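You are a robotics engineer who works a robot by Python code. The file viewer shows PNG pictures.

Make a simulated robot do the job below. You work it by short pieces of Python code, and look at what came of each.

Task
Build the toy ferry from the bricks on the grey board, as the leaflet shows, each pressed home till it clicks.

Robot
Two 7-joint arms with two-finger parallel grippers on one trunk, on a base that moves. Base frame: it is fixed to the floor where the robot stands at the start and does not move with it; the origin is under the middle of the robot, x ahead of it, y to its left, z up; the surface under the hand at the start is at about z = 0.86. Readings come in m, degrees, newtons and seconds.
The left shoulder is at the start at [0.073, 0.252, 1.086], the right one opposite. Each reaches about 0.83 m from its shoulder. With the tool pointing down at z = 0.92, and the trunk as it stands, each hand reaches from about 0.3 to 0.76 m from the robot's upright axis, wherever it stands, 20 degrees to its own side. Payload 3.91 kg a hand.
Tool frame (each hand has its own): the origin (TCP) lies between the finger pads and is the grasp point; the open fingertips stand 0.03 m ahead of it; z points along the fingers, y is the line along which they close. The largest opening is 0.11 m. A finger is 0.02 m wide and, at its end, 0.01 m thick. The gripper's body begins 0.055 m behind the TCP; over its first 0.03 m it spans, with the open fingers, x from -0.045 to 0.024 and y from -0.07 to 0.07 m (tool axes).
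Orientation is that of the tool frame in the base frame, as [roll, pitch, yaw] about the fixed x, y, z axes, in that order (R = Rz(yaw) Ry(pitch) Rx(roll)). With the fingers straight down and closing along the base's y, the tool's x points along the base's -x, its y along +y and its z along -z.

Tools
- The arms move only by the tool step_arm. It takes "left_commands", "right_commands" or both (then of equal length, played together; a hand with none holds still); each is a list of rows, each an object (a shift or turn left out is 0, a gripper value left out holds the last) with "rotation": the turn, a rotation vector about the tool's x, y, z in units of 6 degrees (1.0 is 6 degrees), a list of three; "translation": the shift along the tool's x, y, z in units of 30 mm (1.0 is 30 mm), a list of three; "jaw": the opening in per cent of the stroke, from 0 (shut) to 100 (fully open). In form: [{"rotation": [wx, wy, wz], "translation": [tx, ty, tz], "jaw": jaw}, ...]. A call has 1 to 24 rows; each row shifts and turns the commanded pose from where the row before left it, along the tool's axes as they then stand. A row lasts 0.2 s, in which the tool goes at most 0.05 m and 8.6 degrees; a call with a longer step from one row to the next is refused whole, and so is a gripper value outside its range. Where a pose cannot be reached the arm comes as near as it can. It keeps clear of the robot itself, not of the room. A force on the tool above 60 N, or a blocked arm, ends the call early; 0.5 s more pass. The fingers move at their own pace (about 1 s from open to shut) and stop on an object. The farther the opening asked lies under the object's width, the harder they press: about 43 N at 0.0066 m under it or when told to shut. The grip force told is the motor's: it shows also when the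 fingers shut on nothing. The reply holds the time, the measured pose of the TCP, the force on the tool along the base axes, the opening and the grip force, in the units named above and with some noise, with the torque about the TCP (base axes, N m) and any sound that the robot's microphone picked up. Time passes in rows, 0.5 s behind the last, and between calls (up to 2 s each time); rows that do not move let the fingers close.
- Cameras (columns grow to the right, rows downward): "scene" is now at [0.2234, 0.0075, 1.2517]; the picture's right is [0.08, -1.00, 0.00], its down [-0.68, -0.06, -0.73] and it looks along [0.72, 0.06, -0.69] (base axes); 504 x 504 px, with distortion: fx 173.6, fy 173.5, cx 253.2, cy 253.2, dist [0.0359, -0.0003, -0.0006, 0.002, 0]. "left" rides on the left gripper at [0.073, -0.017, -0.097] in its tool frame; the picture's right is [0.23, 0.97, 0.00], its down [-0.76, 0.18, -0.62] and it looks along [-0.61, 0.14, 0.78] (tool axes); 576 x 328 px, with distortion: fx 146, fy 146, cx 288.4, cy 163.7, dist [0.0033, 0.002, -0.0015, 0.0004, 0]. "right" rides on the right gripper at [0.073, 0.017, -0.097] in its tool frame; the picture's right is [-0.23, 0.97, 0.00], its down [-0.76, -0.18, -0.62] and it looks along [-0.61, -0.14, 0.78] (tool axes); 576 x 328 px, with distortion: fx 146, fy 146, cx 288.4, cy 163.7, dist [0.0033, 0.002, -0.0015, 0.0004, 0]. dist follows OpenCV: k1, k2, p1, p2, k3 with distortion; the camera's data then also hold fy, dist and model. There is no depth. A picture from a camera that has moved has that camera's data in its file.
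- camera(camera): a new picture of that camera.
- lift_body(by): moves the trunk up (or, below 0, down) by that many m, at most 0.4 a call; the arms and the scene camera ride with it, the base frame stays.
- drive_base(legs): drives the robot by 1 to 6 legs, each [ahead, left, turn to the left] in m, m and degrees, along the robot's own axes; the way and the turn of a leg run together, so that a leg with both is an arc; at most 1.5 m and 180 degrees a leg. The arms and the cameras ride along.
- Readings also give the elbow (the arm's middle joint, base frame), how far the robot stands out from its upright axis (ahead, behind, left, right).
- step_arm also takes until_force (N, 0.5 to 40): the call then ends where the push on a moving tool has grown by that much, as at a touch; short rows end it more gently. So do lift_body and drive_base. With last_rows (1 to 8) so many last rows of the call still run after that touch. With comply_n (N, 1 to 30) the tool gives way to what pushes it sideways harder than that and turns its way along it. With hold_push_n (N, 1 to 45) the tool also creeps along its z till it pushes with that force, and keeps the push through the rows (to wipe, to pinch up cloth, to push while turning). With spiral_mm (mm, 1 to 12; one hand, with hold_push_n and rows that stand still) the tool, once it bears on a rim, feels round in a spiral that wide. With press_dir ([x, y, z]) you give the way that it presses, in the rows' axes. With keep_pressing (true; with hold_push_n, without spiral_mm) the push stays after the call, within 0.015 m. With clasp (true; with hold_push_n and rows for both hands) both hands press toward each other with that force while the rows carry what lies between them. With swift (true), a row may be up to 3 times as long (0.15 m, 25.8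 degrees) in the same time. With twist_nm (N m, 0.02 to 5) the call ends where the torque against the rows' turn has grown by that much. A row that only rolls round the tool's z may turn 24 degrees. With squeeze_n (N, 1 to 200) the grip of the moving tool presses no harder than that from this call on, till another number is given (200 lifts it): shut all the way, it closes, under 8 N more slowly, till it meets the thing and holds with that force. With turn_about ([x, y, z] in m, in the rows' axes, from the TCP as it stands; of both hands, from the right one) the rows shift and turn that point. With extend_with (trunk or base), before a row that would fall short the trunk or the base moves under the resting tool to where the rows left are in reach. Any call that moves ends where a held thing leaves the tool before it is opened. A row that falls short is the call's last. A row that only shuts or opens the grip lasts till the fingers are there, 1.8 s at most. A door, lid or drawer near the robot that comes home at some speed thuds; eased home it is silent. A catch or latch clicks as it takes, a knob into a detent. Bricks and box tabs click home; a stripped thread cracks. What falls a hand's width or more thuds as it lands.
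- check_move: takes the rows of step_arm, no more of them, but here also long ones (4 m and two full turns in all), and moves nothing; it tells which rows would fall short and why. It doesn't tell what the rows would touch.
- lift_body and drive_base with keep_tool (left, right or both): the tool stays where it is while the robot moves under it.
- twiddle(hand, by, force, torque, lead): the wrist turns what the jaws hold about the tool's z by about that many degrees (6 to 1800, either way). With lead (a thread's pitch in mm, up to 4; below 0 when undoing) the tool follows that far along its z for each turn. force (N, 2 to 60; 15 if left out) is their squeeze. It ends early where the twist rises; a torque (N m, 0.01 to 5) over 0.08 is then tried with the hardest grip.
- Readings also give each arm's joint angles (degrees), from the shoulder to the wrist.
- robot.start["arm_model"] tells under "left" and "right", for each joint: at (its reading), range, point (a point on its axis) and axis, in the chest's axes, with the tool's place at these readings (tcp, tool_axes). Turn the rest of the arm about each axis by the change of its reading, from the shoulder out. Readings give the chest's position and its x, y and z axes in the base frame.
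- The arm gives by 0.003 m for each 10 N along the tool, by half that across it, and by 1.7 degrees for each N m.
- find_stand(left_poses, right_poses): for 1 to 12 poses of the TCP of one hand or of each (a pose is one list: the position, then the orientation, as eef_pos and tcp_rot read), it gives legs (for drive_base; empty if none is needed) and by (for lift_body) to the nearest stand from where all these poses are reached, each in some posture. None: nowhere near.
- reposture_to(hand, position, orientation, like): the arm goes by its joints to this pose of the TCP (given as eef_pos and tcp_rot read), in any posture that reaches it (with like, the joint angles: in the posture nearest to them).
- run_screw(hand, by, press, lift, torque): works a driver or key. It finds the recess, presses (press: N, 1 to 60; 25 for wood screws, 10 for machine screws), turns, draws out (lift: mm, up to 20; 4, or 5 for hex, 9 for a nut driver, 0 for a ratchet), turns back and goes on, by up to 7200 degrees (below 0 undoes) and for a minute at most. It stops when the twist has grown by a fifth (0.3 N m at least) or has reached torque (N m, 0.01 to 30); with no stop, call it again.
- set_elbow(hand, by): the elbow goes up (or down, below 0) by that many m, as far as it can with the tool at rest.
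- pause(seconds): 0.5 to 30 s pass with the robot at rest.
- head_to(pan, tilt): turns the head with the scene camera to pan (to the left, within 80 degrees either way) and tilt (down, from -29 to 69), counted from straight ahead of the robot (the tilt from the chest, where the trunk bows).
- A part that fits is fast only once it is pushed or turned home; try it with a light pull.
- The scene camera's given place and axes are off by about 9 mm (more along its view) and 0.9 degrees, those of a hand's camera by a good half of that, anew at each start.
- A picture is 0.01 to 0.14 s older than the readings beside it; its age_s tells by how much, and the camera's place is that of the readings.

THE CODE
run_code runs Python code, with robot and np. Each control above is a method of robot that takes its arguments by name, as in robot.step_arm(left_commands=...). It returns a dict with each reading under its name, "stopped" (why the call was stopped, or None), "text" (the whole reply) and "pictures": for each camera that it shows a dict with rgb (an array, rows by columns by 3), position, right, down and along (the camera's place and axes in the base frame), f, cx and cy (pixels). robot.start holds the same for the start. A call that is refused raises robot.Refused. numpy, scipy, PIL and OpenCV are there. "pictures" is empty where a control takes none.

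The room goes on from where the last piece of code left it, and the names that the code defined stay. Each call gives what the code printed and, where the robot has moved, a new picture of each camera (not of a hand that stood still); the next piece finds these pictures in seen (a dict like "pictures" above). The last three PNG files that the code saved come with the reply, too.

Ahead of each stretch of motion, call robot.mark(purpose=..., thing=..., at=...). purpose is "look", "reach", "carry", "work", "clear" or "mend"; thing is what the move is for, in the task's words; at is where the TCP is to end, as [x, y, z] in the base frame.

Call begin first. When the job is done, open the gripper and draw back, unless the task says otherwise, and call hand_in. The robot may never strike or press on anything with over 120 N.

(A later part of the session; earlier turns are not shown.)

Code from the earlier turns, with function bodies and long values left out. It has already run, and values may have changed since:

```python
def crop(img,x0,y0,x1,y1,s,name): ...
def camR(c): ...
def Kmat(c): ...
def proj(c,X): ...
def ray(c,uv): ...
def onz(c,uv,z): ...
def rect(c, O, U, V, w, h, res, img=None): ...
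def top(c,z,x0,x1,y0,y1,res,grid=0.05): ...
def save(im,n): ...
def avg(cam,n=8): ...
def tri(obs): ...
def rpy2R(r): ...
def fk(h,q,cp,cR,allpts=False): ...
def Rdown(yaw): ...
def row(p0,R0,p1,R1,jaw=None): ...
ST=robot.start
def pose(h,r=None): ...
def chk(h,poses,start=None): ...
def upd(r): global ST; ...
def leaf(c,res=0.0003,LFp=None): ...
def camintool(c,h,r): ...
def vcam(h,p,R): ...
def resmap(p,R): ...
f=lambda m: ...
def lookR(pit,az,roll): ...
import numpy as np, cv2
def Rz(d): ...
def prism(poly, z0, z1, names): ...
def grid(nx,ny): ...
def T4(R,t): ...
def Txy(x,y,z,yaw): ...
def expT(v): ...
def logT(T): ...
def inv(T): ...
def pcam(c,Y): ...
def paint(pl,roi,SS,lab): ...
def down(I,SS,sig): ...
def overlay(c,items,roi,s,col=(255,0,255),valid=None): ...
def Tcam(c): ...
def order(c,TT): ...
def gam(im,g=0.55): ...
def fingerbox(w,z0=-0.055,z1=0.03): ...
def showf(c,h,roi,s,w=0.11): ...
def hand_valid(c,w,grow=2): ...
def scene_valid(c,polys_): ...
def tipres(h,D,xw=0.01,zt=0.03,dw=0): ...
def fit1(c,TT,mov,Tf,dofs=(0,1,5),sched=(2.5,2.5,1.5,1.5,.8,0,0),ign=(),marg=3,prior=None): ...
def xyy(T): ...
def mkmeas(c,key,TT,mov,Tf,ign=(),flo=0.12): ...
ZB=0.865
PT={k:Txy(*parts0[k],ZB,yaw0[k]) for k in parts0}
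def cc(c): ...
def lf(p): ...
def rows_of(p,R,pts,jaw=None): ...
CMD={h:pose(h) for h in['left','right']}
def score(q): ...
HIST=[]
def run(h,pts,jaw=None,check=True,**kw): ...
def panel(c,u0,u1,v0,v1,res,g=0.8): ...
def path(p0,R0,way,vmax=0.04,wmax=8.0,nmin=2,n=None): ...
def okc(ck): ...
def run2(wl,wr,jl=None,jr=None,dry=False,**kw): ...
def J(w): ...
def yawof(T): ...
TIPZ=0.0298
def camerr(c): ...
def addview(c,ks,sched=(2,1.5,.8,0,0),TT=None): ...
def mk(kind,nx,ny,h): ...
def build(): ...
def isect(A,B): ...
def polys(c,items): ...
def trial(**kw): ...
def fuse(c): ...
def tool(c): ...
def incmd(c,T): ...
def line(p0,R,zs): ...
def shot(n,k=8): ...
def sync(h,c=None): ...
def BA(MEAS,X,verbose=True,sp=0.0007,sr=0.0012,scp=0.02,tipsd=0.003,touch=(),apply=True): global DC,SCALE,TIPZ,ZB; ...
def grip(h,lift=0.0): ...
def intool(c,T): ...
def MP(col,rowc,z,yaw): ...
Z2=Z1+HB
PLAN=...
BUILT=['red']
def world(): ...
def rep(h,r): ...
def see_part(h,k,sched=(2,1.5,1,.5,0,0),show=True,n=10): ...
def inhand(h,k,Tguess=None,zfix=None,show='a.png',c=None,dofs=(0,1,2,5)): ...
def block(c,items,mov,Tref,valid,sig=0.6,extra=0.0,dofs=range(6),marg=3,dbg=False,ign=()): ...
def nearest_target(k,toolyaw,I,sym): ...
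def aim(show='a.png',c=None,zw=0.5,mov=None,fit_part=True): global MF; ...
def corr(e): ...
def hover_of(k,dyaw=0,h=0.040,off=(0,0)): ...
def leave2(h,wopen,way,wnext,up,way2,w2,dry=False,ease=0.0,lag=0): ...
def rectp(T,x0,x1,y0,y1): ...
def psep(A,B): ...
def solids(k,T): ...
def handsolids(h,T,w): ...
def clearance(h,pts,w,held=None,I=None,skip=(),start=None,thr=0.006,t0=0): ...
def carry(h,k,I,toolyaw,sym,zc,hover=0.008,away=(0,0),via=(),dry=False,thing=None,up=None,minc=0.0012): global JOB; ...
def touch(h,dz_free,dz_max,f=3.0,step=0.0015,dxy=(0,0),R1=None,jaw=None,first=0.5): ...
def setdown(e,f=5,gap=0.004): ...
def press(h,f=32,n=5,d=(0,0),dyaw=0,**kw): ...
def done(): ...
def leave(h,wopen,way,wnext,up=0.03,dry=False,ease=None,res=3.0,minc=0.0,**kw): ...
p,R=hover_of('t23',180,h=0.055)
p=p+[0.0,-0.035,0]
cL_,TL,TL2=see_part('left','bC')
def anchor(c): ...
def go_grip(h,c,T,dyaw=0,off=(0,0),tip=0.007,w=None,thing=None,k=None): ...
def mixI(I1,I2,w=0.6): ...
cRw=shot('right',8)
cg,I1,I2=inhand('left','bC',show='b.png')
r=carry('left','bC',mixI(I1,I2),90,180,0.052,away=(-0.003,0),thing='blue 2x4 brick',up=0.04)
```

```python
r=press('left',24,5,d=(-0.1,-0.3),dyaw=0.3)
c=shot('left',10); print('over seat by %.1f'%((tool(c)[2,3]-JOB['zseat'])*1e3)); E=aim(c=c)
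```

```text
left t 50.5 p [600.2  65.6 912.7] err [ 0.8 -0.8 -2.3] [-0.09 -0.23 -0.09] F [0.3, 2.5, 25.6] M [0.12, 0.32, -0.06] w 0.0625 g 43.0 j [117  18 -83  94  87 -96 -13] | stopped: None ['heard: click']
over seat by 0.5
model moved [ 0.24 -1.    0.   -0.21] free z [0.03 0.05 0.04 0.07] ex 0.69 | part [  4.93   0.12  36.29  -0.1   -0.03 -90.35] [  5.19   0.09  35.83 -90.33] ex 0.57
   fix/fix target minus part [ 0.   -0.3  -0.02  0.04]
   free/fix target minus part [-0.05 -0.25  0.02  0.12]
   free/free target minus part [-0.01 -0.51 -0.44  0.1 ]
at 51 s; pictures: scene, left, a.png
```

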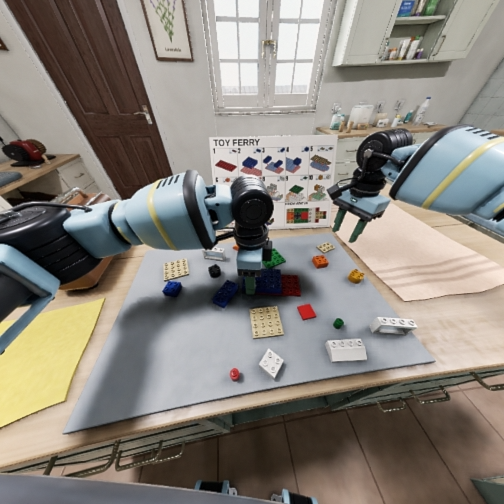

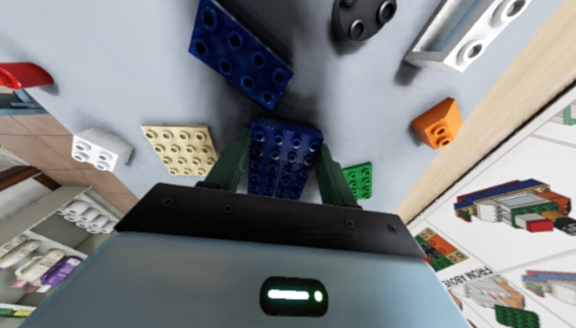

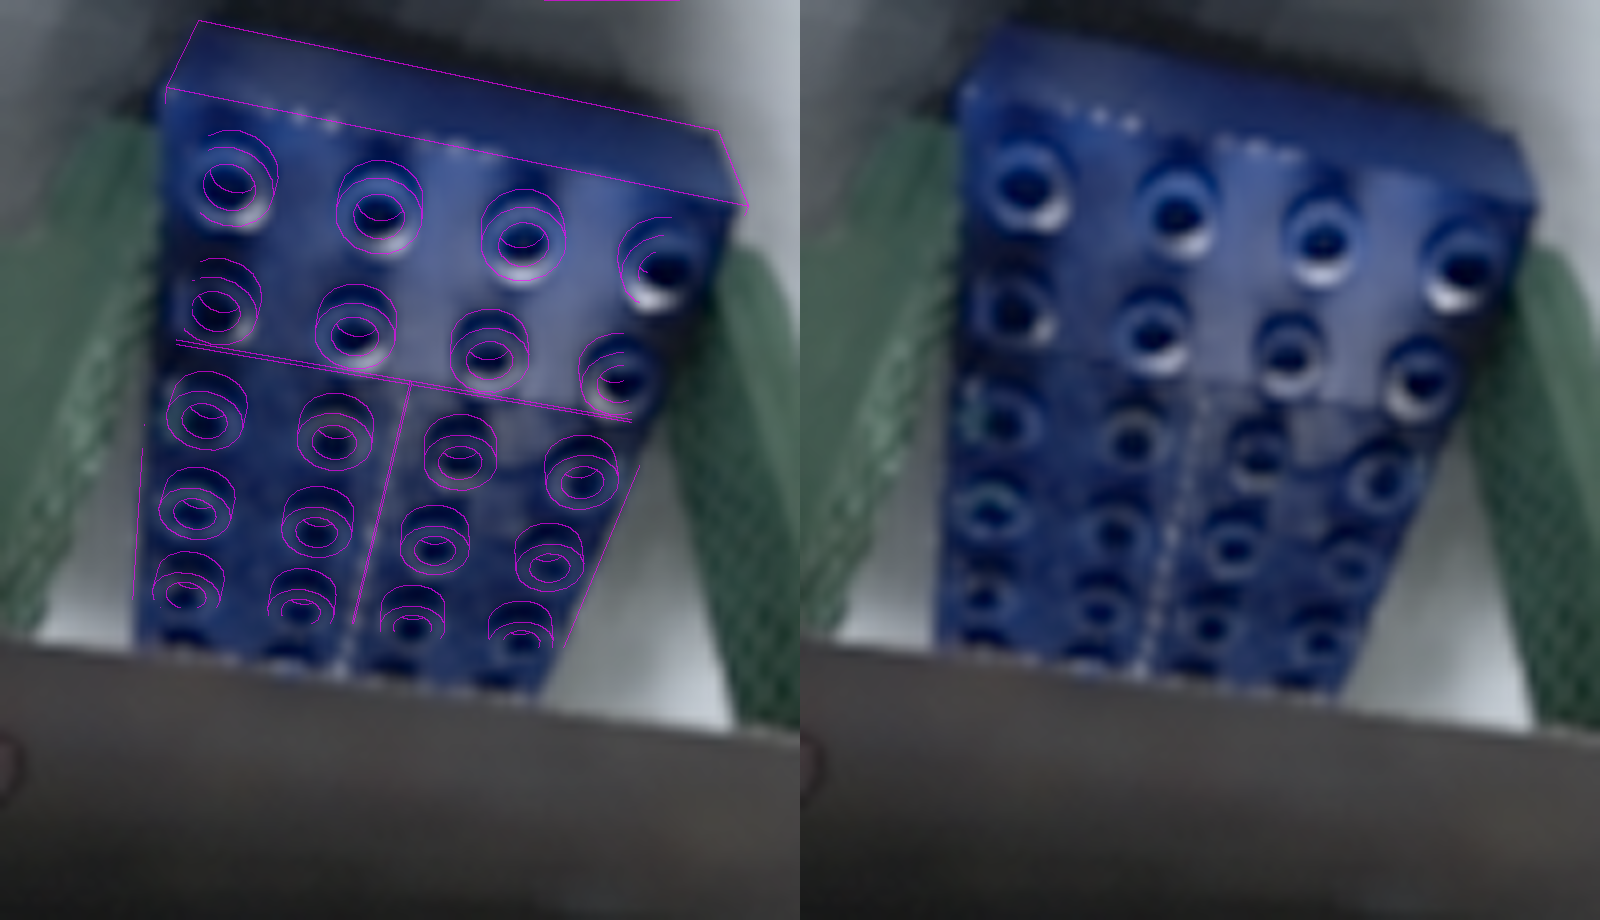

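```python
def leave(h,wopen,way,wnext,up=0.03,dry=False,ease=None,res=2.0,minc=0.0,**kw):
    p,R=CMD[h]; F=ST[h+'_ft_force'][2]
    if ease is None: ease=max(F-res,0)/KZ
    p0=p-[0,0,0.001 if ease else 0]
    pts=path(p0,R,[(p+[0,0,up],R,0.022)]+way); n=len(pts)
    k0=next(i for i,(q,_) in enumerate(pts) if q[2]-p[2]>up*0.85)+1
    ws=([wopen]*k0+[wnext]*n)[:n]; cl=clearance(h,pts,ws,thr=0.005); print(n,'rows; near:',cl)
    rows=([{'translation':[0,0,-ease/0.03*f]} for f in(0.7,0.3)] if ease else [])+[{'jaw':J(wopen)}]+rows_of(p0,R,pts,[J(w) for w in ws])
    ck=robot.check_move(**{h+'_commands':rows})
    if dry: print(len(rows),ck['text']); return
    if not okc(ck): raise RuntimeError(ck['text'])
    if any(v[0]<minc*1e3 for v in cl.values()): raise RuntimeError('too near')
    r=upd(robot.step_arm(**{h+'_commands':rows},**kw)); CMD[h]=pts[-1]; HIST.append((h,r['text'])); rep(h,r); return r
KZ=1850
done()
hv=hover_of('bB',90)
robot.mark(purpose='reach',thing='blue 2x4 brick',at=hv[0].tolist())
r=leave('left',0.076,[hv],0.076,up=0.028)
cL_,TL,TL2=see_part('left','bB')
```

```text
6 rows; near: {('tip', 'bA'): (np.float64(4.5), 1), ('tip', 'bC'): (np.float64(4.0), 1)}
left t 52.9 p [557.6 123.5 942.1] err [-0.5 -1.8  2.5] [0.   0.   0.05] F [-0.4, -0.1, 0.9] M [0.03, 0.02, -0.01] w 0.0762 g 0.0 j [ 118   29  -78  110   91 -100  -32] | stopped: None []
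bB moved [ 0.4  0.6  0.  -0.2] free z [-0.  -0.1 -0.2 -0. ] rms 4.9 4.9 in tool [  1.7    0.34  71.96   0.05   0.02 -90.16] cmd err [-0.5 -0.8  2.4]
at 53 s; pictures: scene, left, a.png
```

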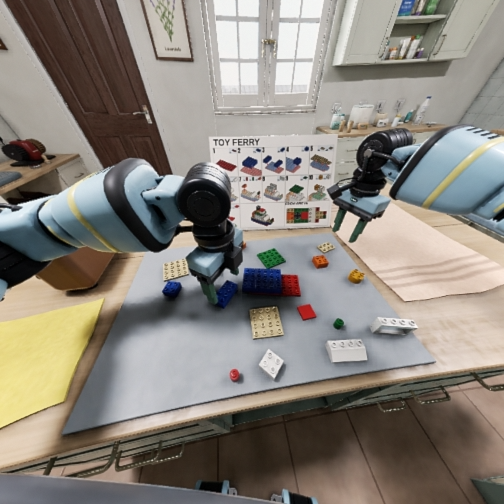

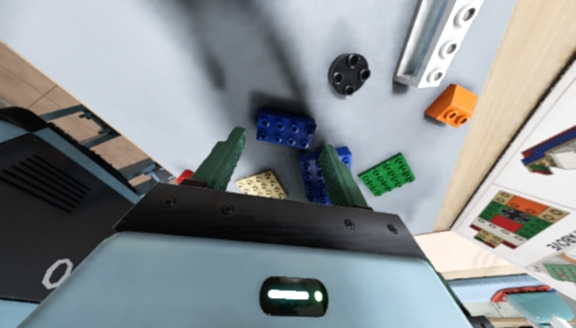

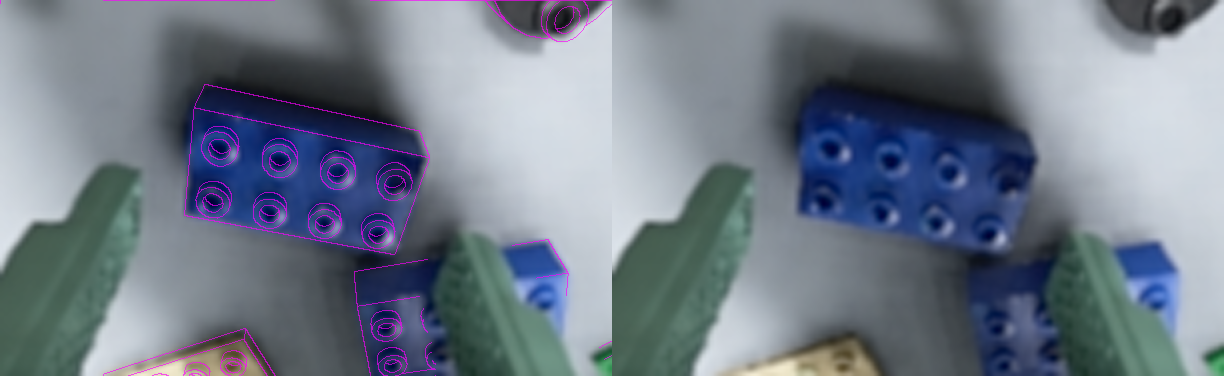

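```python
KZ=2100
def refit(c,k,yaws=(0,),sched=(2.5,2,1.5,1,.5,0,0),keep=True):
    out=[]
    for a in yaws:
        W=world(); W[k]=PT[k]@Txy(0,0,0,a); D,b=fit1(c,W,[k],W[k],sched=sched)
        if D is not None: out.append((b['ex'],D@W[k]))
    out.sort(key=lambda t:-t[0]); print(k,[(round(e,2),np.round(xyy(T)[[0,1,3]],1).tolist()) for e,T in out])
    if keep and out: PT[k]=out[0][1]
PT['os']=Txy(0.7387,0.1182,ZB,59)
refit(cL_,'os',(0,90,180,270)); refit(cL_,'kr',(0,30,60)); refit(cL_,'wA'); refit(cL_,'gp')
save(np.hstack([overlay(cL_,order(cL_,world()),(315,0,490,140),4),overlay(cL_,[],(315,0,490,140),4)]),'c.png')
r=go_grip('left',cL_,TL,90,thing='blue 2x4 brick')
cg,I1,I2=inhand('left','bB',show=None); anchor(cg)
assert 0.060<r['left_grip_width']<0.065
r=carry('left','bB',mixI(I1,I2),90,180,0.044,away=(0.003,0),thing='blue 2x4 brick',up=0.044)
E=aim()
```

```text
os [(np.float64(0.89), [739.8, 117.4, 58.7]), (np.float64(0.66), [739.2, 116.4, 147.5]), (np.float64(0.59), [739.2, 115.4, -33.6]), (np.float64(0.51), [738.6, 115.2, -124.0])]
kr [(np.float64(0.86), [625.5, 169.2, -49.6]), (np.float64(0.86), [625.5, 169.2, 40.3]), (np.float64(0.69), [625.5, 169.1, -12.8])]
wA [(np.float64(0.83), [685.3, 184.8, 83.2])]
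gp [(np.float64(0.93), [697.0, 14.4, 32.0])]
4 rows; near: {}
left t 55.0 p [558.6 126.7 905.6] err [ 0.   0.8 -1. ] [-0.08 -0.18  0.31] F [-0.5, 0.3, 0.3] M [0.02, 0.0, -0.02] w 0.0622 g 43.1 j [116  30 -82 110  88 -97 -33] | stopped: None []
bB z fixed [ -0.19   0.1   35.29  -0.03   0.2  -90.09] rms 5.0 | free [ -0.19   0.11  35.26  -0.03   0.2  -90.1 ] rms 4.9
9 rows; near: {('part', 'bA'): (np.float64(3.4), 8), ('part', 'bD'): (np.float64(3.4), 8), ('part', 'red'): (np.float64(4.0), 8)}
left t 57.2 p [601.1 -28.3 919.2] err [ 0.1  0.  -0.5] [-0.13  0.3  -0.17] F [-0.3, 0.5, 0.2] M [0.02, 0.02, 0.0] w 0.0622 g 42.6 j [118   2 -83  80  87 -96 -12] | stopped: None []
model moved [ 0.64  1.71 -0.    0.32] free z [ 0.03  0.01 -0.13  0.02] ex 0.65 | part [ -0.19   0.04  35.27  -0.03   0.2  -90.21] [ -0.87   0.14  36.43 -90.18] ex 0.70
   fix/fix target minus part [ 0.78  4.94 -7.32  0.58]
   free/fix target minus part [ 0.82  4.95 -7.44  0.6 ]
   free/free target minus part [ 0.71  5.63 -6.29  0.57]
at 57 s; pictures: scene, left, c.png, a.png
```

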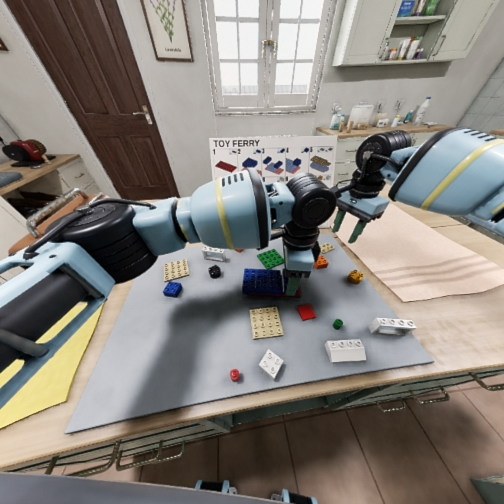

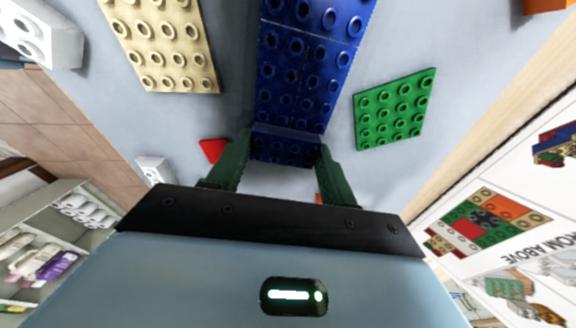

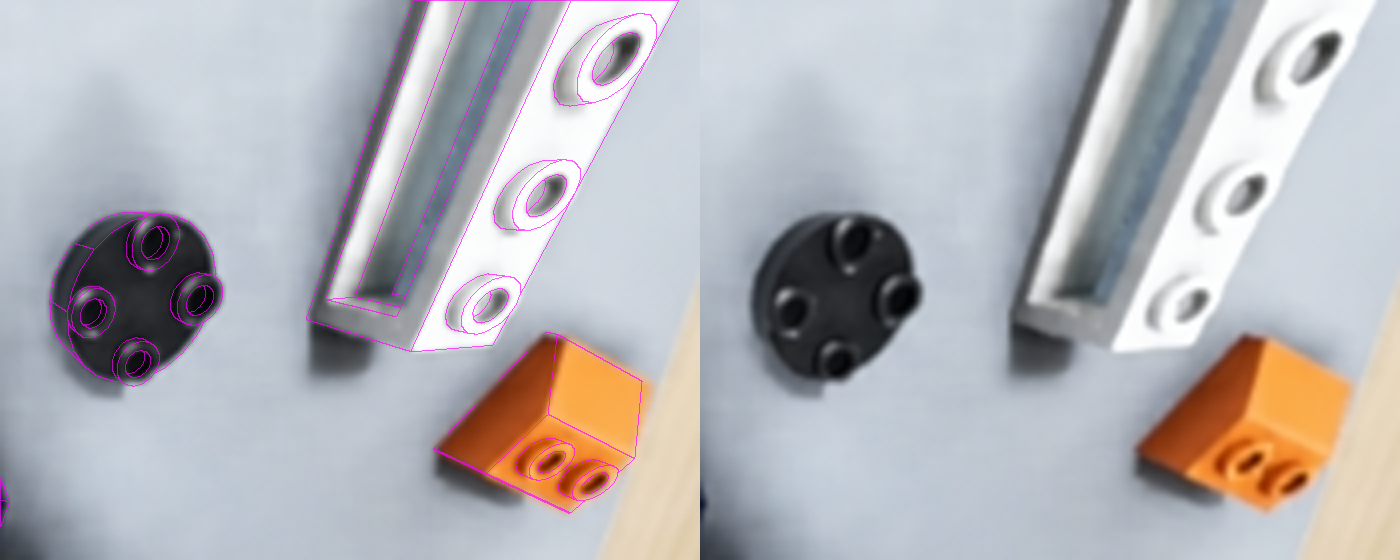

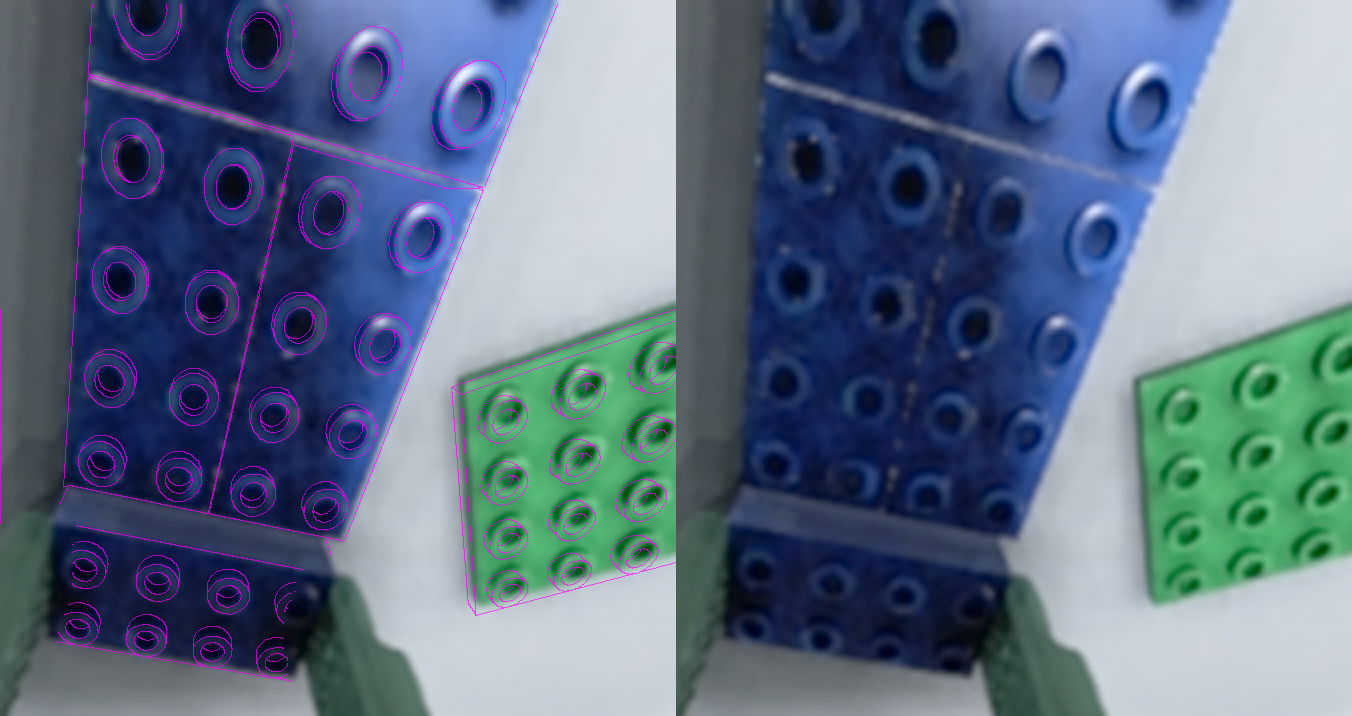

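```python
E=setdown([0.8,4.8,-7.4,0.58])
def auto_press(f,lim=1.3,key='free/fix',n=5,gaps=(2.3,4.9),gain=0.8):
    e=JOB['E'][key]; h=JOB['h']
    if not(gaps[0]<-e[2]<gaps[1] and np.hypot(*e[:2])<lim and abs(e[3])<1.2): print('NOT PRESSED: look first'); return False
    r=press(h,f,n,d=e[:2]*gain,dyaw=e[3]*gain)
    c=shot(h,10); print('over seat by %.1f'%((tool(c)[2,3]-JOB['zseat'])*1e3)); aim(c=c); return JOB['click']
ok=auto_press(30)
```

```text
left t 59.1 p [601.  -23.3 914.4] err [-0.8  0.2  0. ] [-0.13  0.4  -0.25] F [-0.1, -0.7, 0.1] M [-0.03, -0.03, -0.02] w 0.0622 g 42.7 j [118   3 -83  81  86 -96 -12] | stopped: stopped in row 7 (left hand): the force on the tool changed by as much as was asked; the commanded pose now lies on the row's line, as far along as the tool got []
over seat by 3.6
model moved [-0.33  0.15 -0.    0.07] free z [-0.01  0.01 -0.08 -0.02] ex 0.70 | part [ -0.18   0.07  35.27  -0.03   0.2  -90.28] [ -1.2    0.17  36.8  -90.26] ex 0.65
   fix/fix target minus part [ 0.09  0.23 -3.49  0.24]
   free/fix target minus part [ 0.07  0.24 -3.57  0.22]
   free/free target minus part [-0.05  1.26 -2.04  0.2 ]
left t 60.2 p [601.5 -22.8 912. ] err [-0.3  0.5 -3.2] [-0.23 -0.   -0.43] F [1.1, 3.8, 28.8] M [0.06, 0.35, -0.04] w 0.0622 g 43.1 j [117   3 -83  80  86 -96 -12] | stopped: None ['heard: click']
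over seat by 0.6
model moved [ 0.47  0.14  0.   -0.03] free z [-0.07 -0.02  0.33 -0.02] ex 0.70 | part [ -0.06   0.06  35.27  -0.03   0.2  -90.19] [  0.2    0.04  34.86 -90.22] ex 0.63
   fix/fix target minus part [ 0.11  0.13 -0.47  0.13]
   free/fix target minus part [ 0.04  0.11 -0.14  0.11]
   free/free target minus part [ 0.07 -0.15 -0.56  0.14]
at 60 s; pictures: scene, left, a.png
```

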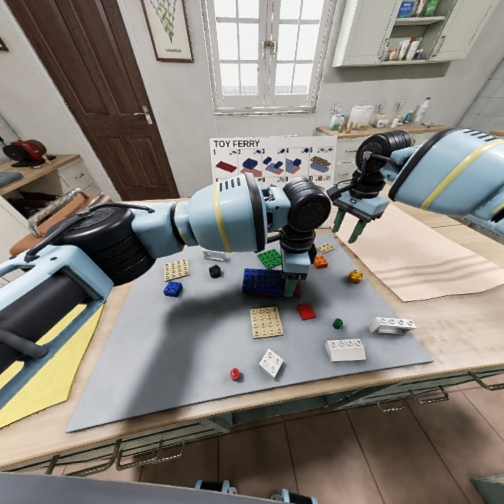

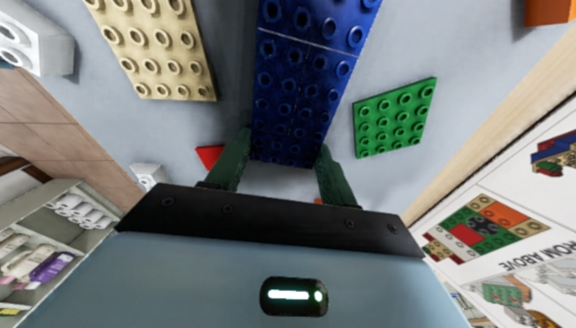

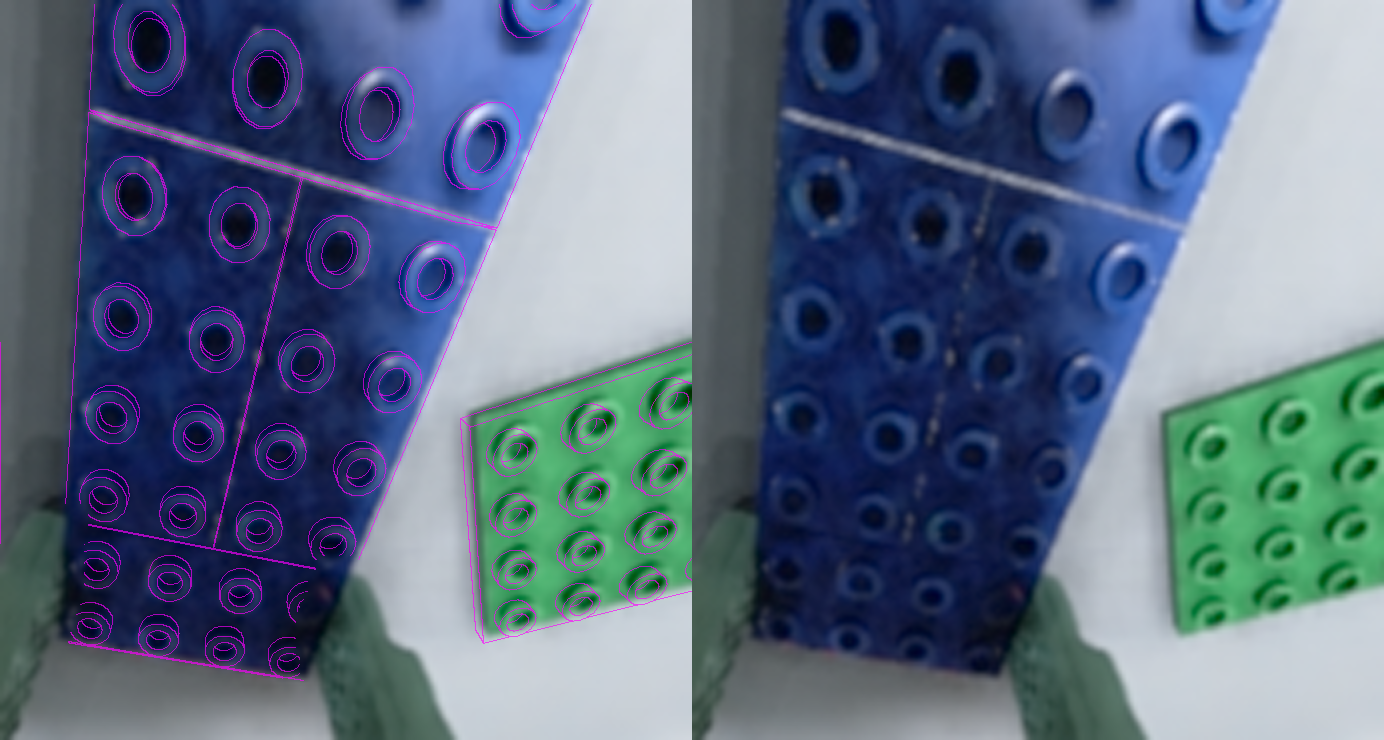

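```python
done()
hv=hover_of('b22',90,off=(0,0.003))
robot.mark(purpose='reach',thing='blue 2x2 brick',at=hv[0].tolist())
r=leave('left',0.076,[(hv[0]+[0.005,-0.05,0.008],hv[1]),hv],0.043,up=0.036)
cL_,TL,TL2=see_part('left','b22'); refit(cL_,'tB')
```

```text
10 rows; near: {}
left t 63.4 p [563.6 263.3 938.5] err [ 1.6  0.4 -1.1] [-0.09  0.21 -0.24] F [-0.6, -0.7, 0.5] M [-0.01, 0.06, 0.03] w 0.043 g 0.0 j [ 114   51  -75  115   91 -101  -30] | stopped: None []
b22 moved [-0.4  1.1  0.   0.4] free z [ 0.1 -0.6 -1.3 -0. ] rms 5.7 5.7 in tool [ -1.96  -1.26  67.78   0.14  -0.24 -89.38] cmd err [ 1.   0.2 -1.8]
tB [(np.float64(0.93), [630.2, 282.8, 25.9])]
at 63 s; pictures: scene, left, a.png
```

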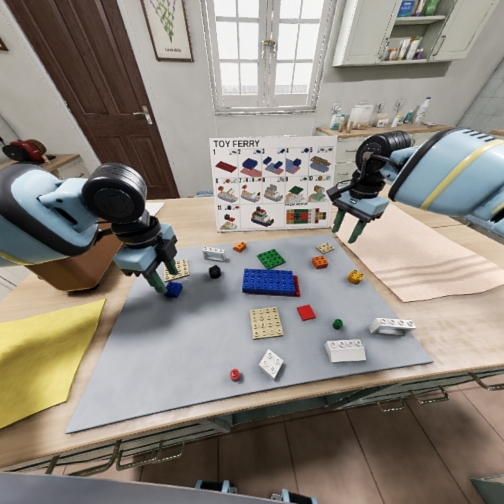

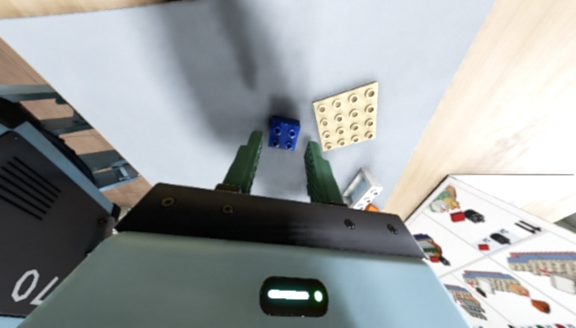

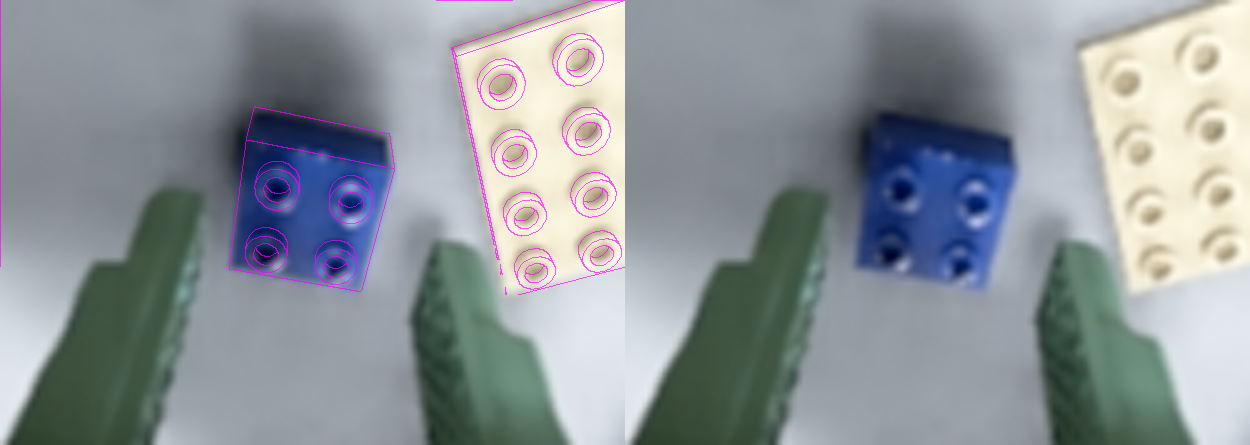

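```python
r=go_grip('left',cL_,TL,90,off=(0,0.0025),tip=0.008,thing='blue 2x2 brick')
cg,I1,I2=inhand('left','b22',show='b.png'); anchor(cg)
assert 0.028<r['left_grip_width']<0.033
r=carry('left','b22',mixI(I1,I2,0.4),90,90,0.044,away=(0.003,0),thing='blue 2x2 brick',up=0.042)
E=aim()
```

```text
3 rows; near: {}
left t 64.9 p [561.6 262.9 909.5] err [ 0.1 -0.7  1.9] [ 0.08 -0.31  0.  ] F [0.0, -0.3, 0.4] M [0.0, 0.04, -0.02] w 0.0305 g 43.4 j [113  52 -78 116  88 -97 -30] | stopped: None []
b22 z fixed [ -2.77  -0.16  39.4   -0.01   0.2  -90.91] rms 5.6 | free [ -2.77  -0.15  39.41  -0.01   0.2  -90.97] rms 5.6
13 rows; near: {('part', 'bB'): (np.float64(3.4), 12), ('part', 'red'): (np.float64(4.0), 12)}
left t 67.9 p [604.  -55.7 921.7] err [ 1.3  0.  -2.1] [ 0.39  0.11 -0.05] F [-0.4, 0.4, -0.6] M [-0.01, 0.02, -0.02] w 0.0305 g 42.8 j [119  -3 -82  74  86 -97 -12] | stopped: None []
model moved [-0.05 -0.64 -0.    0.17] free z [ 0.2   0.07 -1.35 -0.05] ex 0.71 | part [ -2.37   0.18  39.41  -0.01   0.2  -89.72] [ -2.08   0.15  39.04 -89.69] ex 0.82
   fix/fix target minus part [-1.77  1.43 -5.27 -0.96]
   free/fix target minus part [-1.63  1.51 -6.62 -1.01]
   free/free target minus part [-1.59  1.22 -6.99 -1.04]
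at 68 s; pictures: scene, left, b.png, a.png
```

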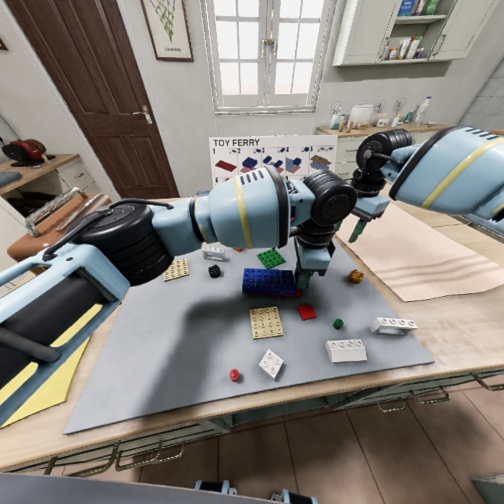

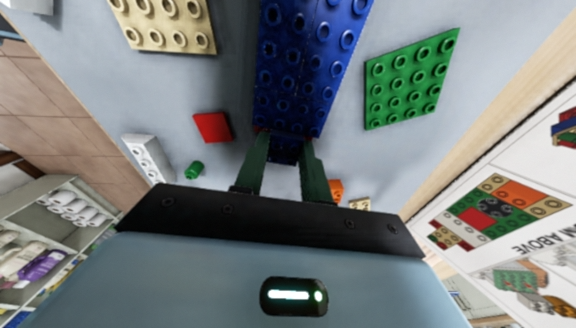

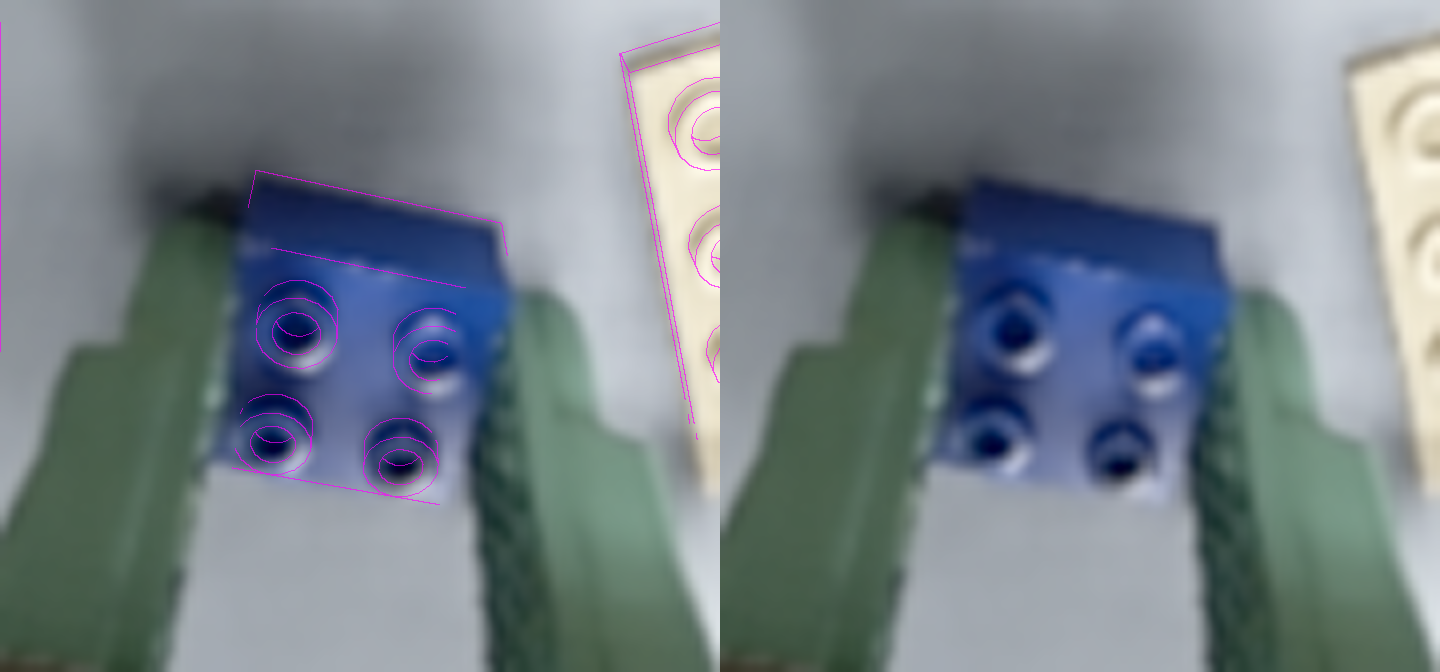

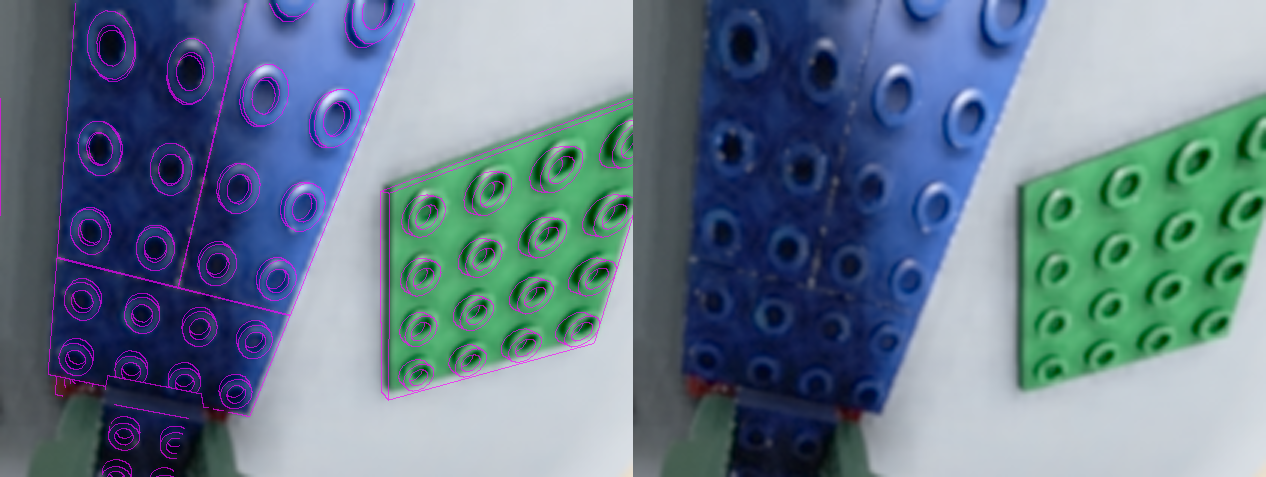

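```python
E=setdown([-1.55,1.5,-6.6,-0.5])
ok=auto_press(20)
```

```text
left t 70.2 p [601.9 -53.7 914.6] err [0.7 0.5 0. ] [ 0.19 -0.09 -0.05] F [0.5, -0.2, 0.3] M [-0.02, -0.01, -0.01] w 0.0305 g 42.7 j [118  -3 -83  75  85 -97 -12] | stopped: stopped in row 8 (left hand): the force on the tool changed by as much as was asked; the commanded pose now lies on the row's line, as far along as the tool got ['heard: click']
over seat by 0.5
model moved [-0.53 -0.26  0.   -0.13] free z [ 0.14  0.05 -0.84 -0.1 ] ex 0.70 | part [ -2.52   0.11  39.41  -0.01   0.2  -90.11] [ -3.36   0.19  40.53 -89.96] ex 0.81
   fix/fix target minus part [-0.1   0.19  0.87 -0.17]
   free/fix target minus part [-0.07  0.31  0.03 -0.27]
   free/free target minus part [-0.18  1.14  1.15 -0.42]
NOT PRESSED: look first
at 70 s; pictures: scene, left, a.png
```

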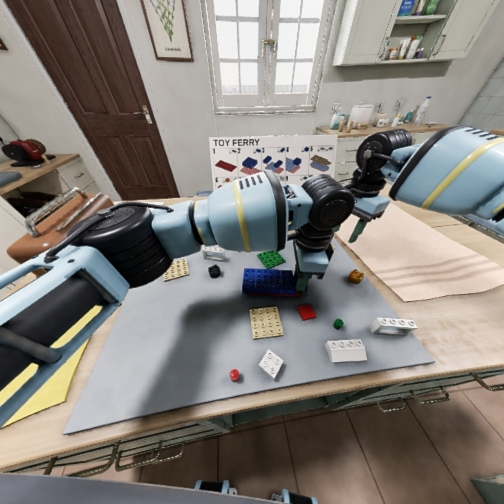

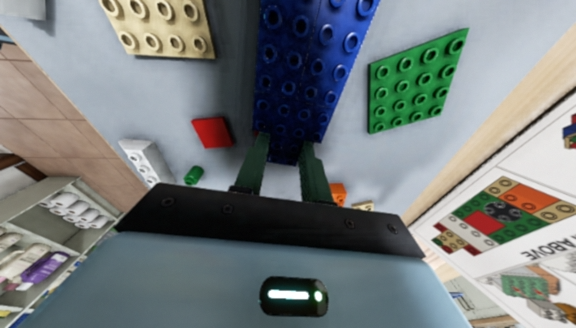

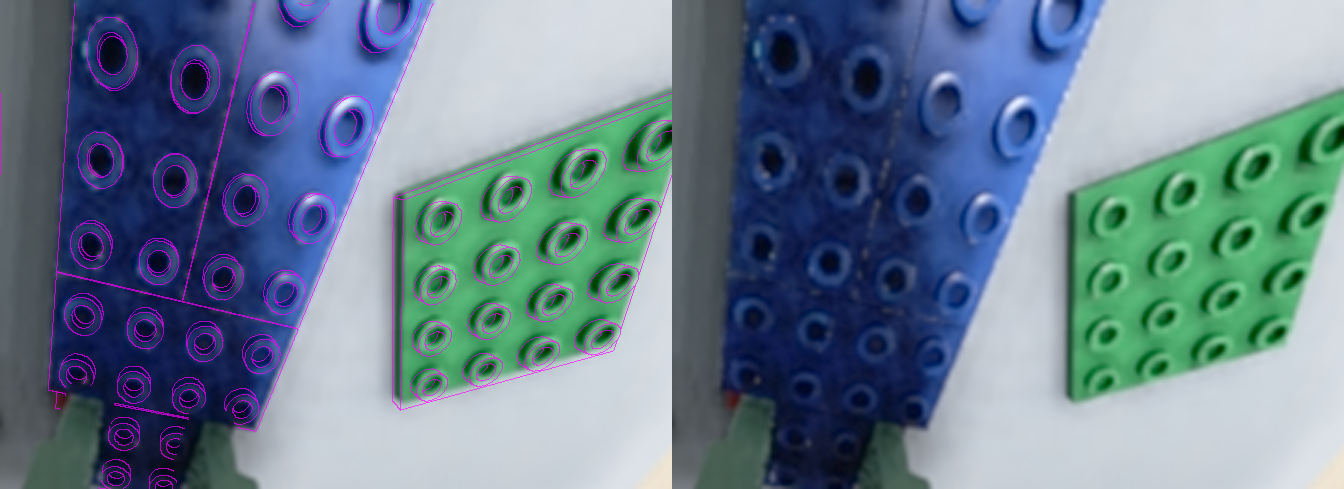

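```python
done()
hv=hover_of('tB',90,h=0.030)
robot.mark(purpose='reach',thing='tan 4x4 plate',at=hv[0].tolist())
r=leave('left',0.042,[(hv[0]+[-0.01,-0.05,0.022],hv[1]),hv],0.078,up=0.038,ease=0)
cL_,TL,TL2=see_part('left','tB')
```

```text
12 rows; near: {('tip', 'bB'): (np.float64(3.8), 0), ('tip', 'b22'): (np.float64(4.1), 0)}
left t 73.5 p [629.8 283.1 930.2] err [-0.4  0.3  0.6] [0.14 0.18 0.13] F [-0.6, 0.4, 0.1] M [0.0, 0.01, 0.02] w 0.0783 g 0.0 j [ 115   47  -76  100   88 -100  -12] | stopped: None []
tB moved [-0.2  0.3  0.  -0.3] free z [-0.1  0.1  0.2  0. ] rms 5.0 5.0 in tool [ -0.44   0.13  60.36  -0.19  -0.09 -90.44] cmd err [-0.4  0.5  0.8]
at 73 s; pictures: scene, left, a.png
```

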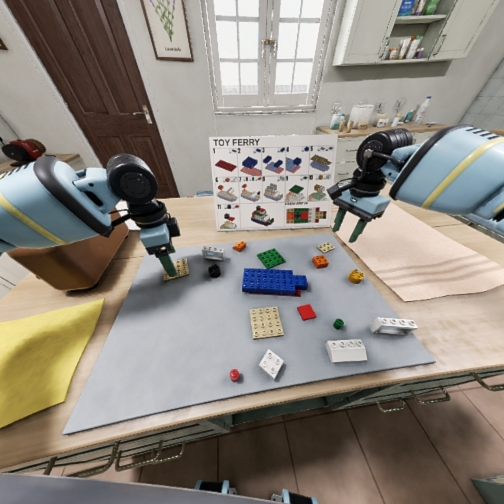

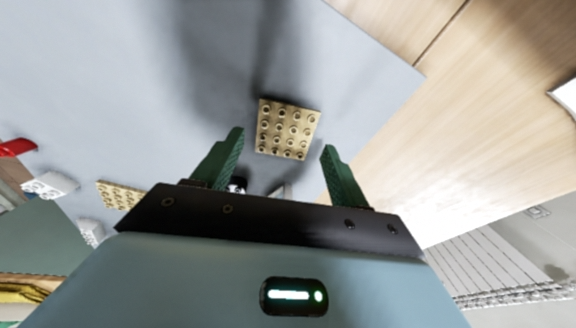

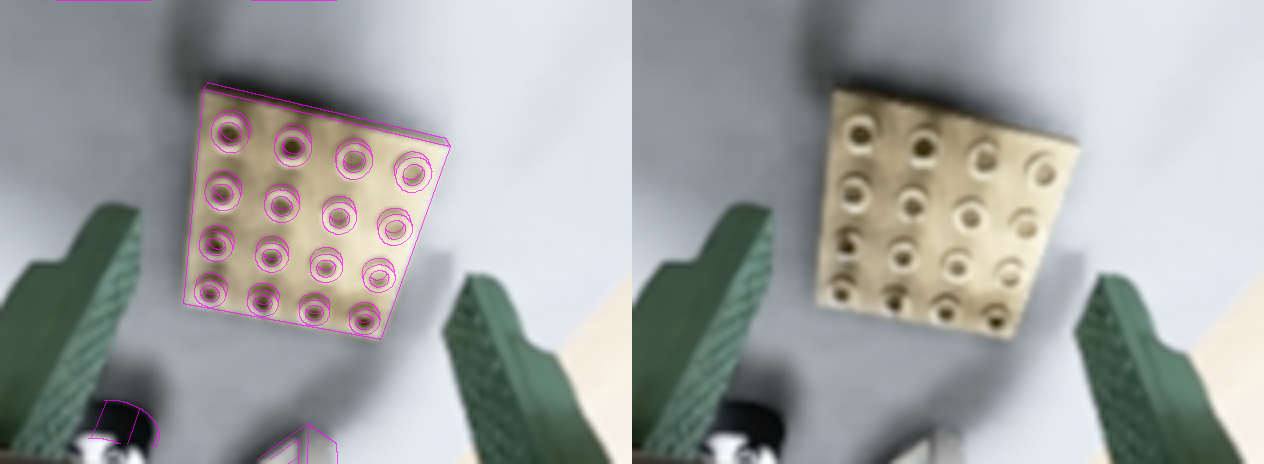

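```python
PLAN['tA'],PLAN['tB']=MP(1.5,1.5,Z2,0),MP(5.5,1.5,Z2,0)
def go_grip_flat(h,c,T,dyaw=0,off=(0,0),lift=0.0009,w=None,thing=None):
    anchor(c); p=(T@[off[0],off[1],0,1])[:3]; p[2]+=TIPZ; Rg=Rdown(yawof(T)+dyaw); p0,R0_=CMD[h]
    way=[(np.r_[p[:2],min(p0[2]-0.2*(p0[2]-p[2]),p[2]+0.02)],Rg,0.02),(p+[0,0,0.0025],Rg,0.012)]
    pts=path(p0,R0_,way); cl=clearance(h,pts,w or ST[h+'_grip_width'],thr=0.005); print(len(pts),'rows; near:',cl)
    if any(v[0]<1.0 for v in cl.values()): raise RuntimeError('too near')
    pts+=line(p,Rg,p[2]+np.arange(0.0013,-0.006,-0.0012)); robot.mark(purpose='reach',thing=thing,at=(p+[0,0,lift]).tolist())
    r=run(h,pts,None if w is None else J(w),until_force=2.5); CMD[h]=(np.r_[p[:2],pose(h)[0][2]],Rg)
    assert r['stopped'], 'no touch'
    return grip(h,lift)
r=go_grip_flat('left',cL_,TL,90,thing='tan 4x4 plate')
cg,I1,I2=inhand('left','tB',show='b.png'); anchor(cg)
assert 0.060<r['left_grip_width']<0.065
Ia=mixI(I1,I2,0.8)
r=carry('left','tB',Ia,90,90,0.046,thing='tan 4x4 plate',up=0.046)
E=aim()
```

```text
3 rows; near: {}
left t 76.0 p [630.6 282.6 899.1] err [ 0.7 -0.5  5.4] [ 0.18  0.09 -0.05] F [-0.4, 0.6, 0.7] M [0.01, 0.01, 0.0] w 0.0783 g 0.1 j [112  47 -77 100  85 -97 -12] | stopped: stopped in row 7 (left hand): the force on the tool changed by as much as was asked; the commanded pose now lies on the row's line, as far along as the tool got []
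left t 77.0 p [630.6 282.5 900.4] err [ 0.7 -0.6  0.4] [ 0.18  0.09 -0.05] F [0.5, 0.0, -0.2] M [0.0, 0.0, 0.03] w 0.0627 g 42.9 j [112  47 -77 100  85 -98 -12] | stopped: None []
tB z fixed [ -0.07   0.06  30.39  -0.17  -0.01 -89.88] rms 5.2 | free [ -0.05   0.05  30.33  -0.17  -0.01 -89.87] rms 5.1
12 rows; near: {('tip', 'bD'): (np.float64(4.3), 11), ('tip', 'bB'): (np.float64(4.3), 11), ('tip', 'bA'): (np.float64(4.3), 11), ('part', 'bA'): (np.float64(4.0), 11), ('part', 'bD'): (np.float64(4.0), 11), ('part', 'bB'): (np.float64(4.0), 11), ('part', 'b22'): (np.float64(4.0), 11)}
left t 79.8 p [601.8  -7.9 934.2] err [0.5 0.5 0.2] [-0.17 -0.12  0.15] F [0.1, 0.0, 0.1] M [-0.01, 0.02, -0.01] w 0.0627 g 42.9 j [118   5 -80  83  86 -99 -12] | stopped: None []
model moved [-0.31  0.26 -0.    0.03] free z [ 0.31  0.13 -0.82  0.07] ex 0.60 | part [ -0.2    0.07  30.34  -0.17  -0.01 -89.61] [ -0.15   0.06  30.25 -89.59] ex 0.76
   fix/fix target minus part [-0.63 -0.1  -7.93 -0.34]
   free/fix target minus part [-0.3   0.24 -8.84 -0.28]
   free/free target minus part [-0.29  0.2  -8.92 -0.3 ]
at 80 s; pictures: scene, left, b.png, a.png
```

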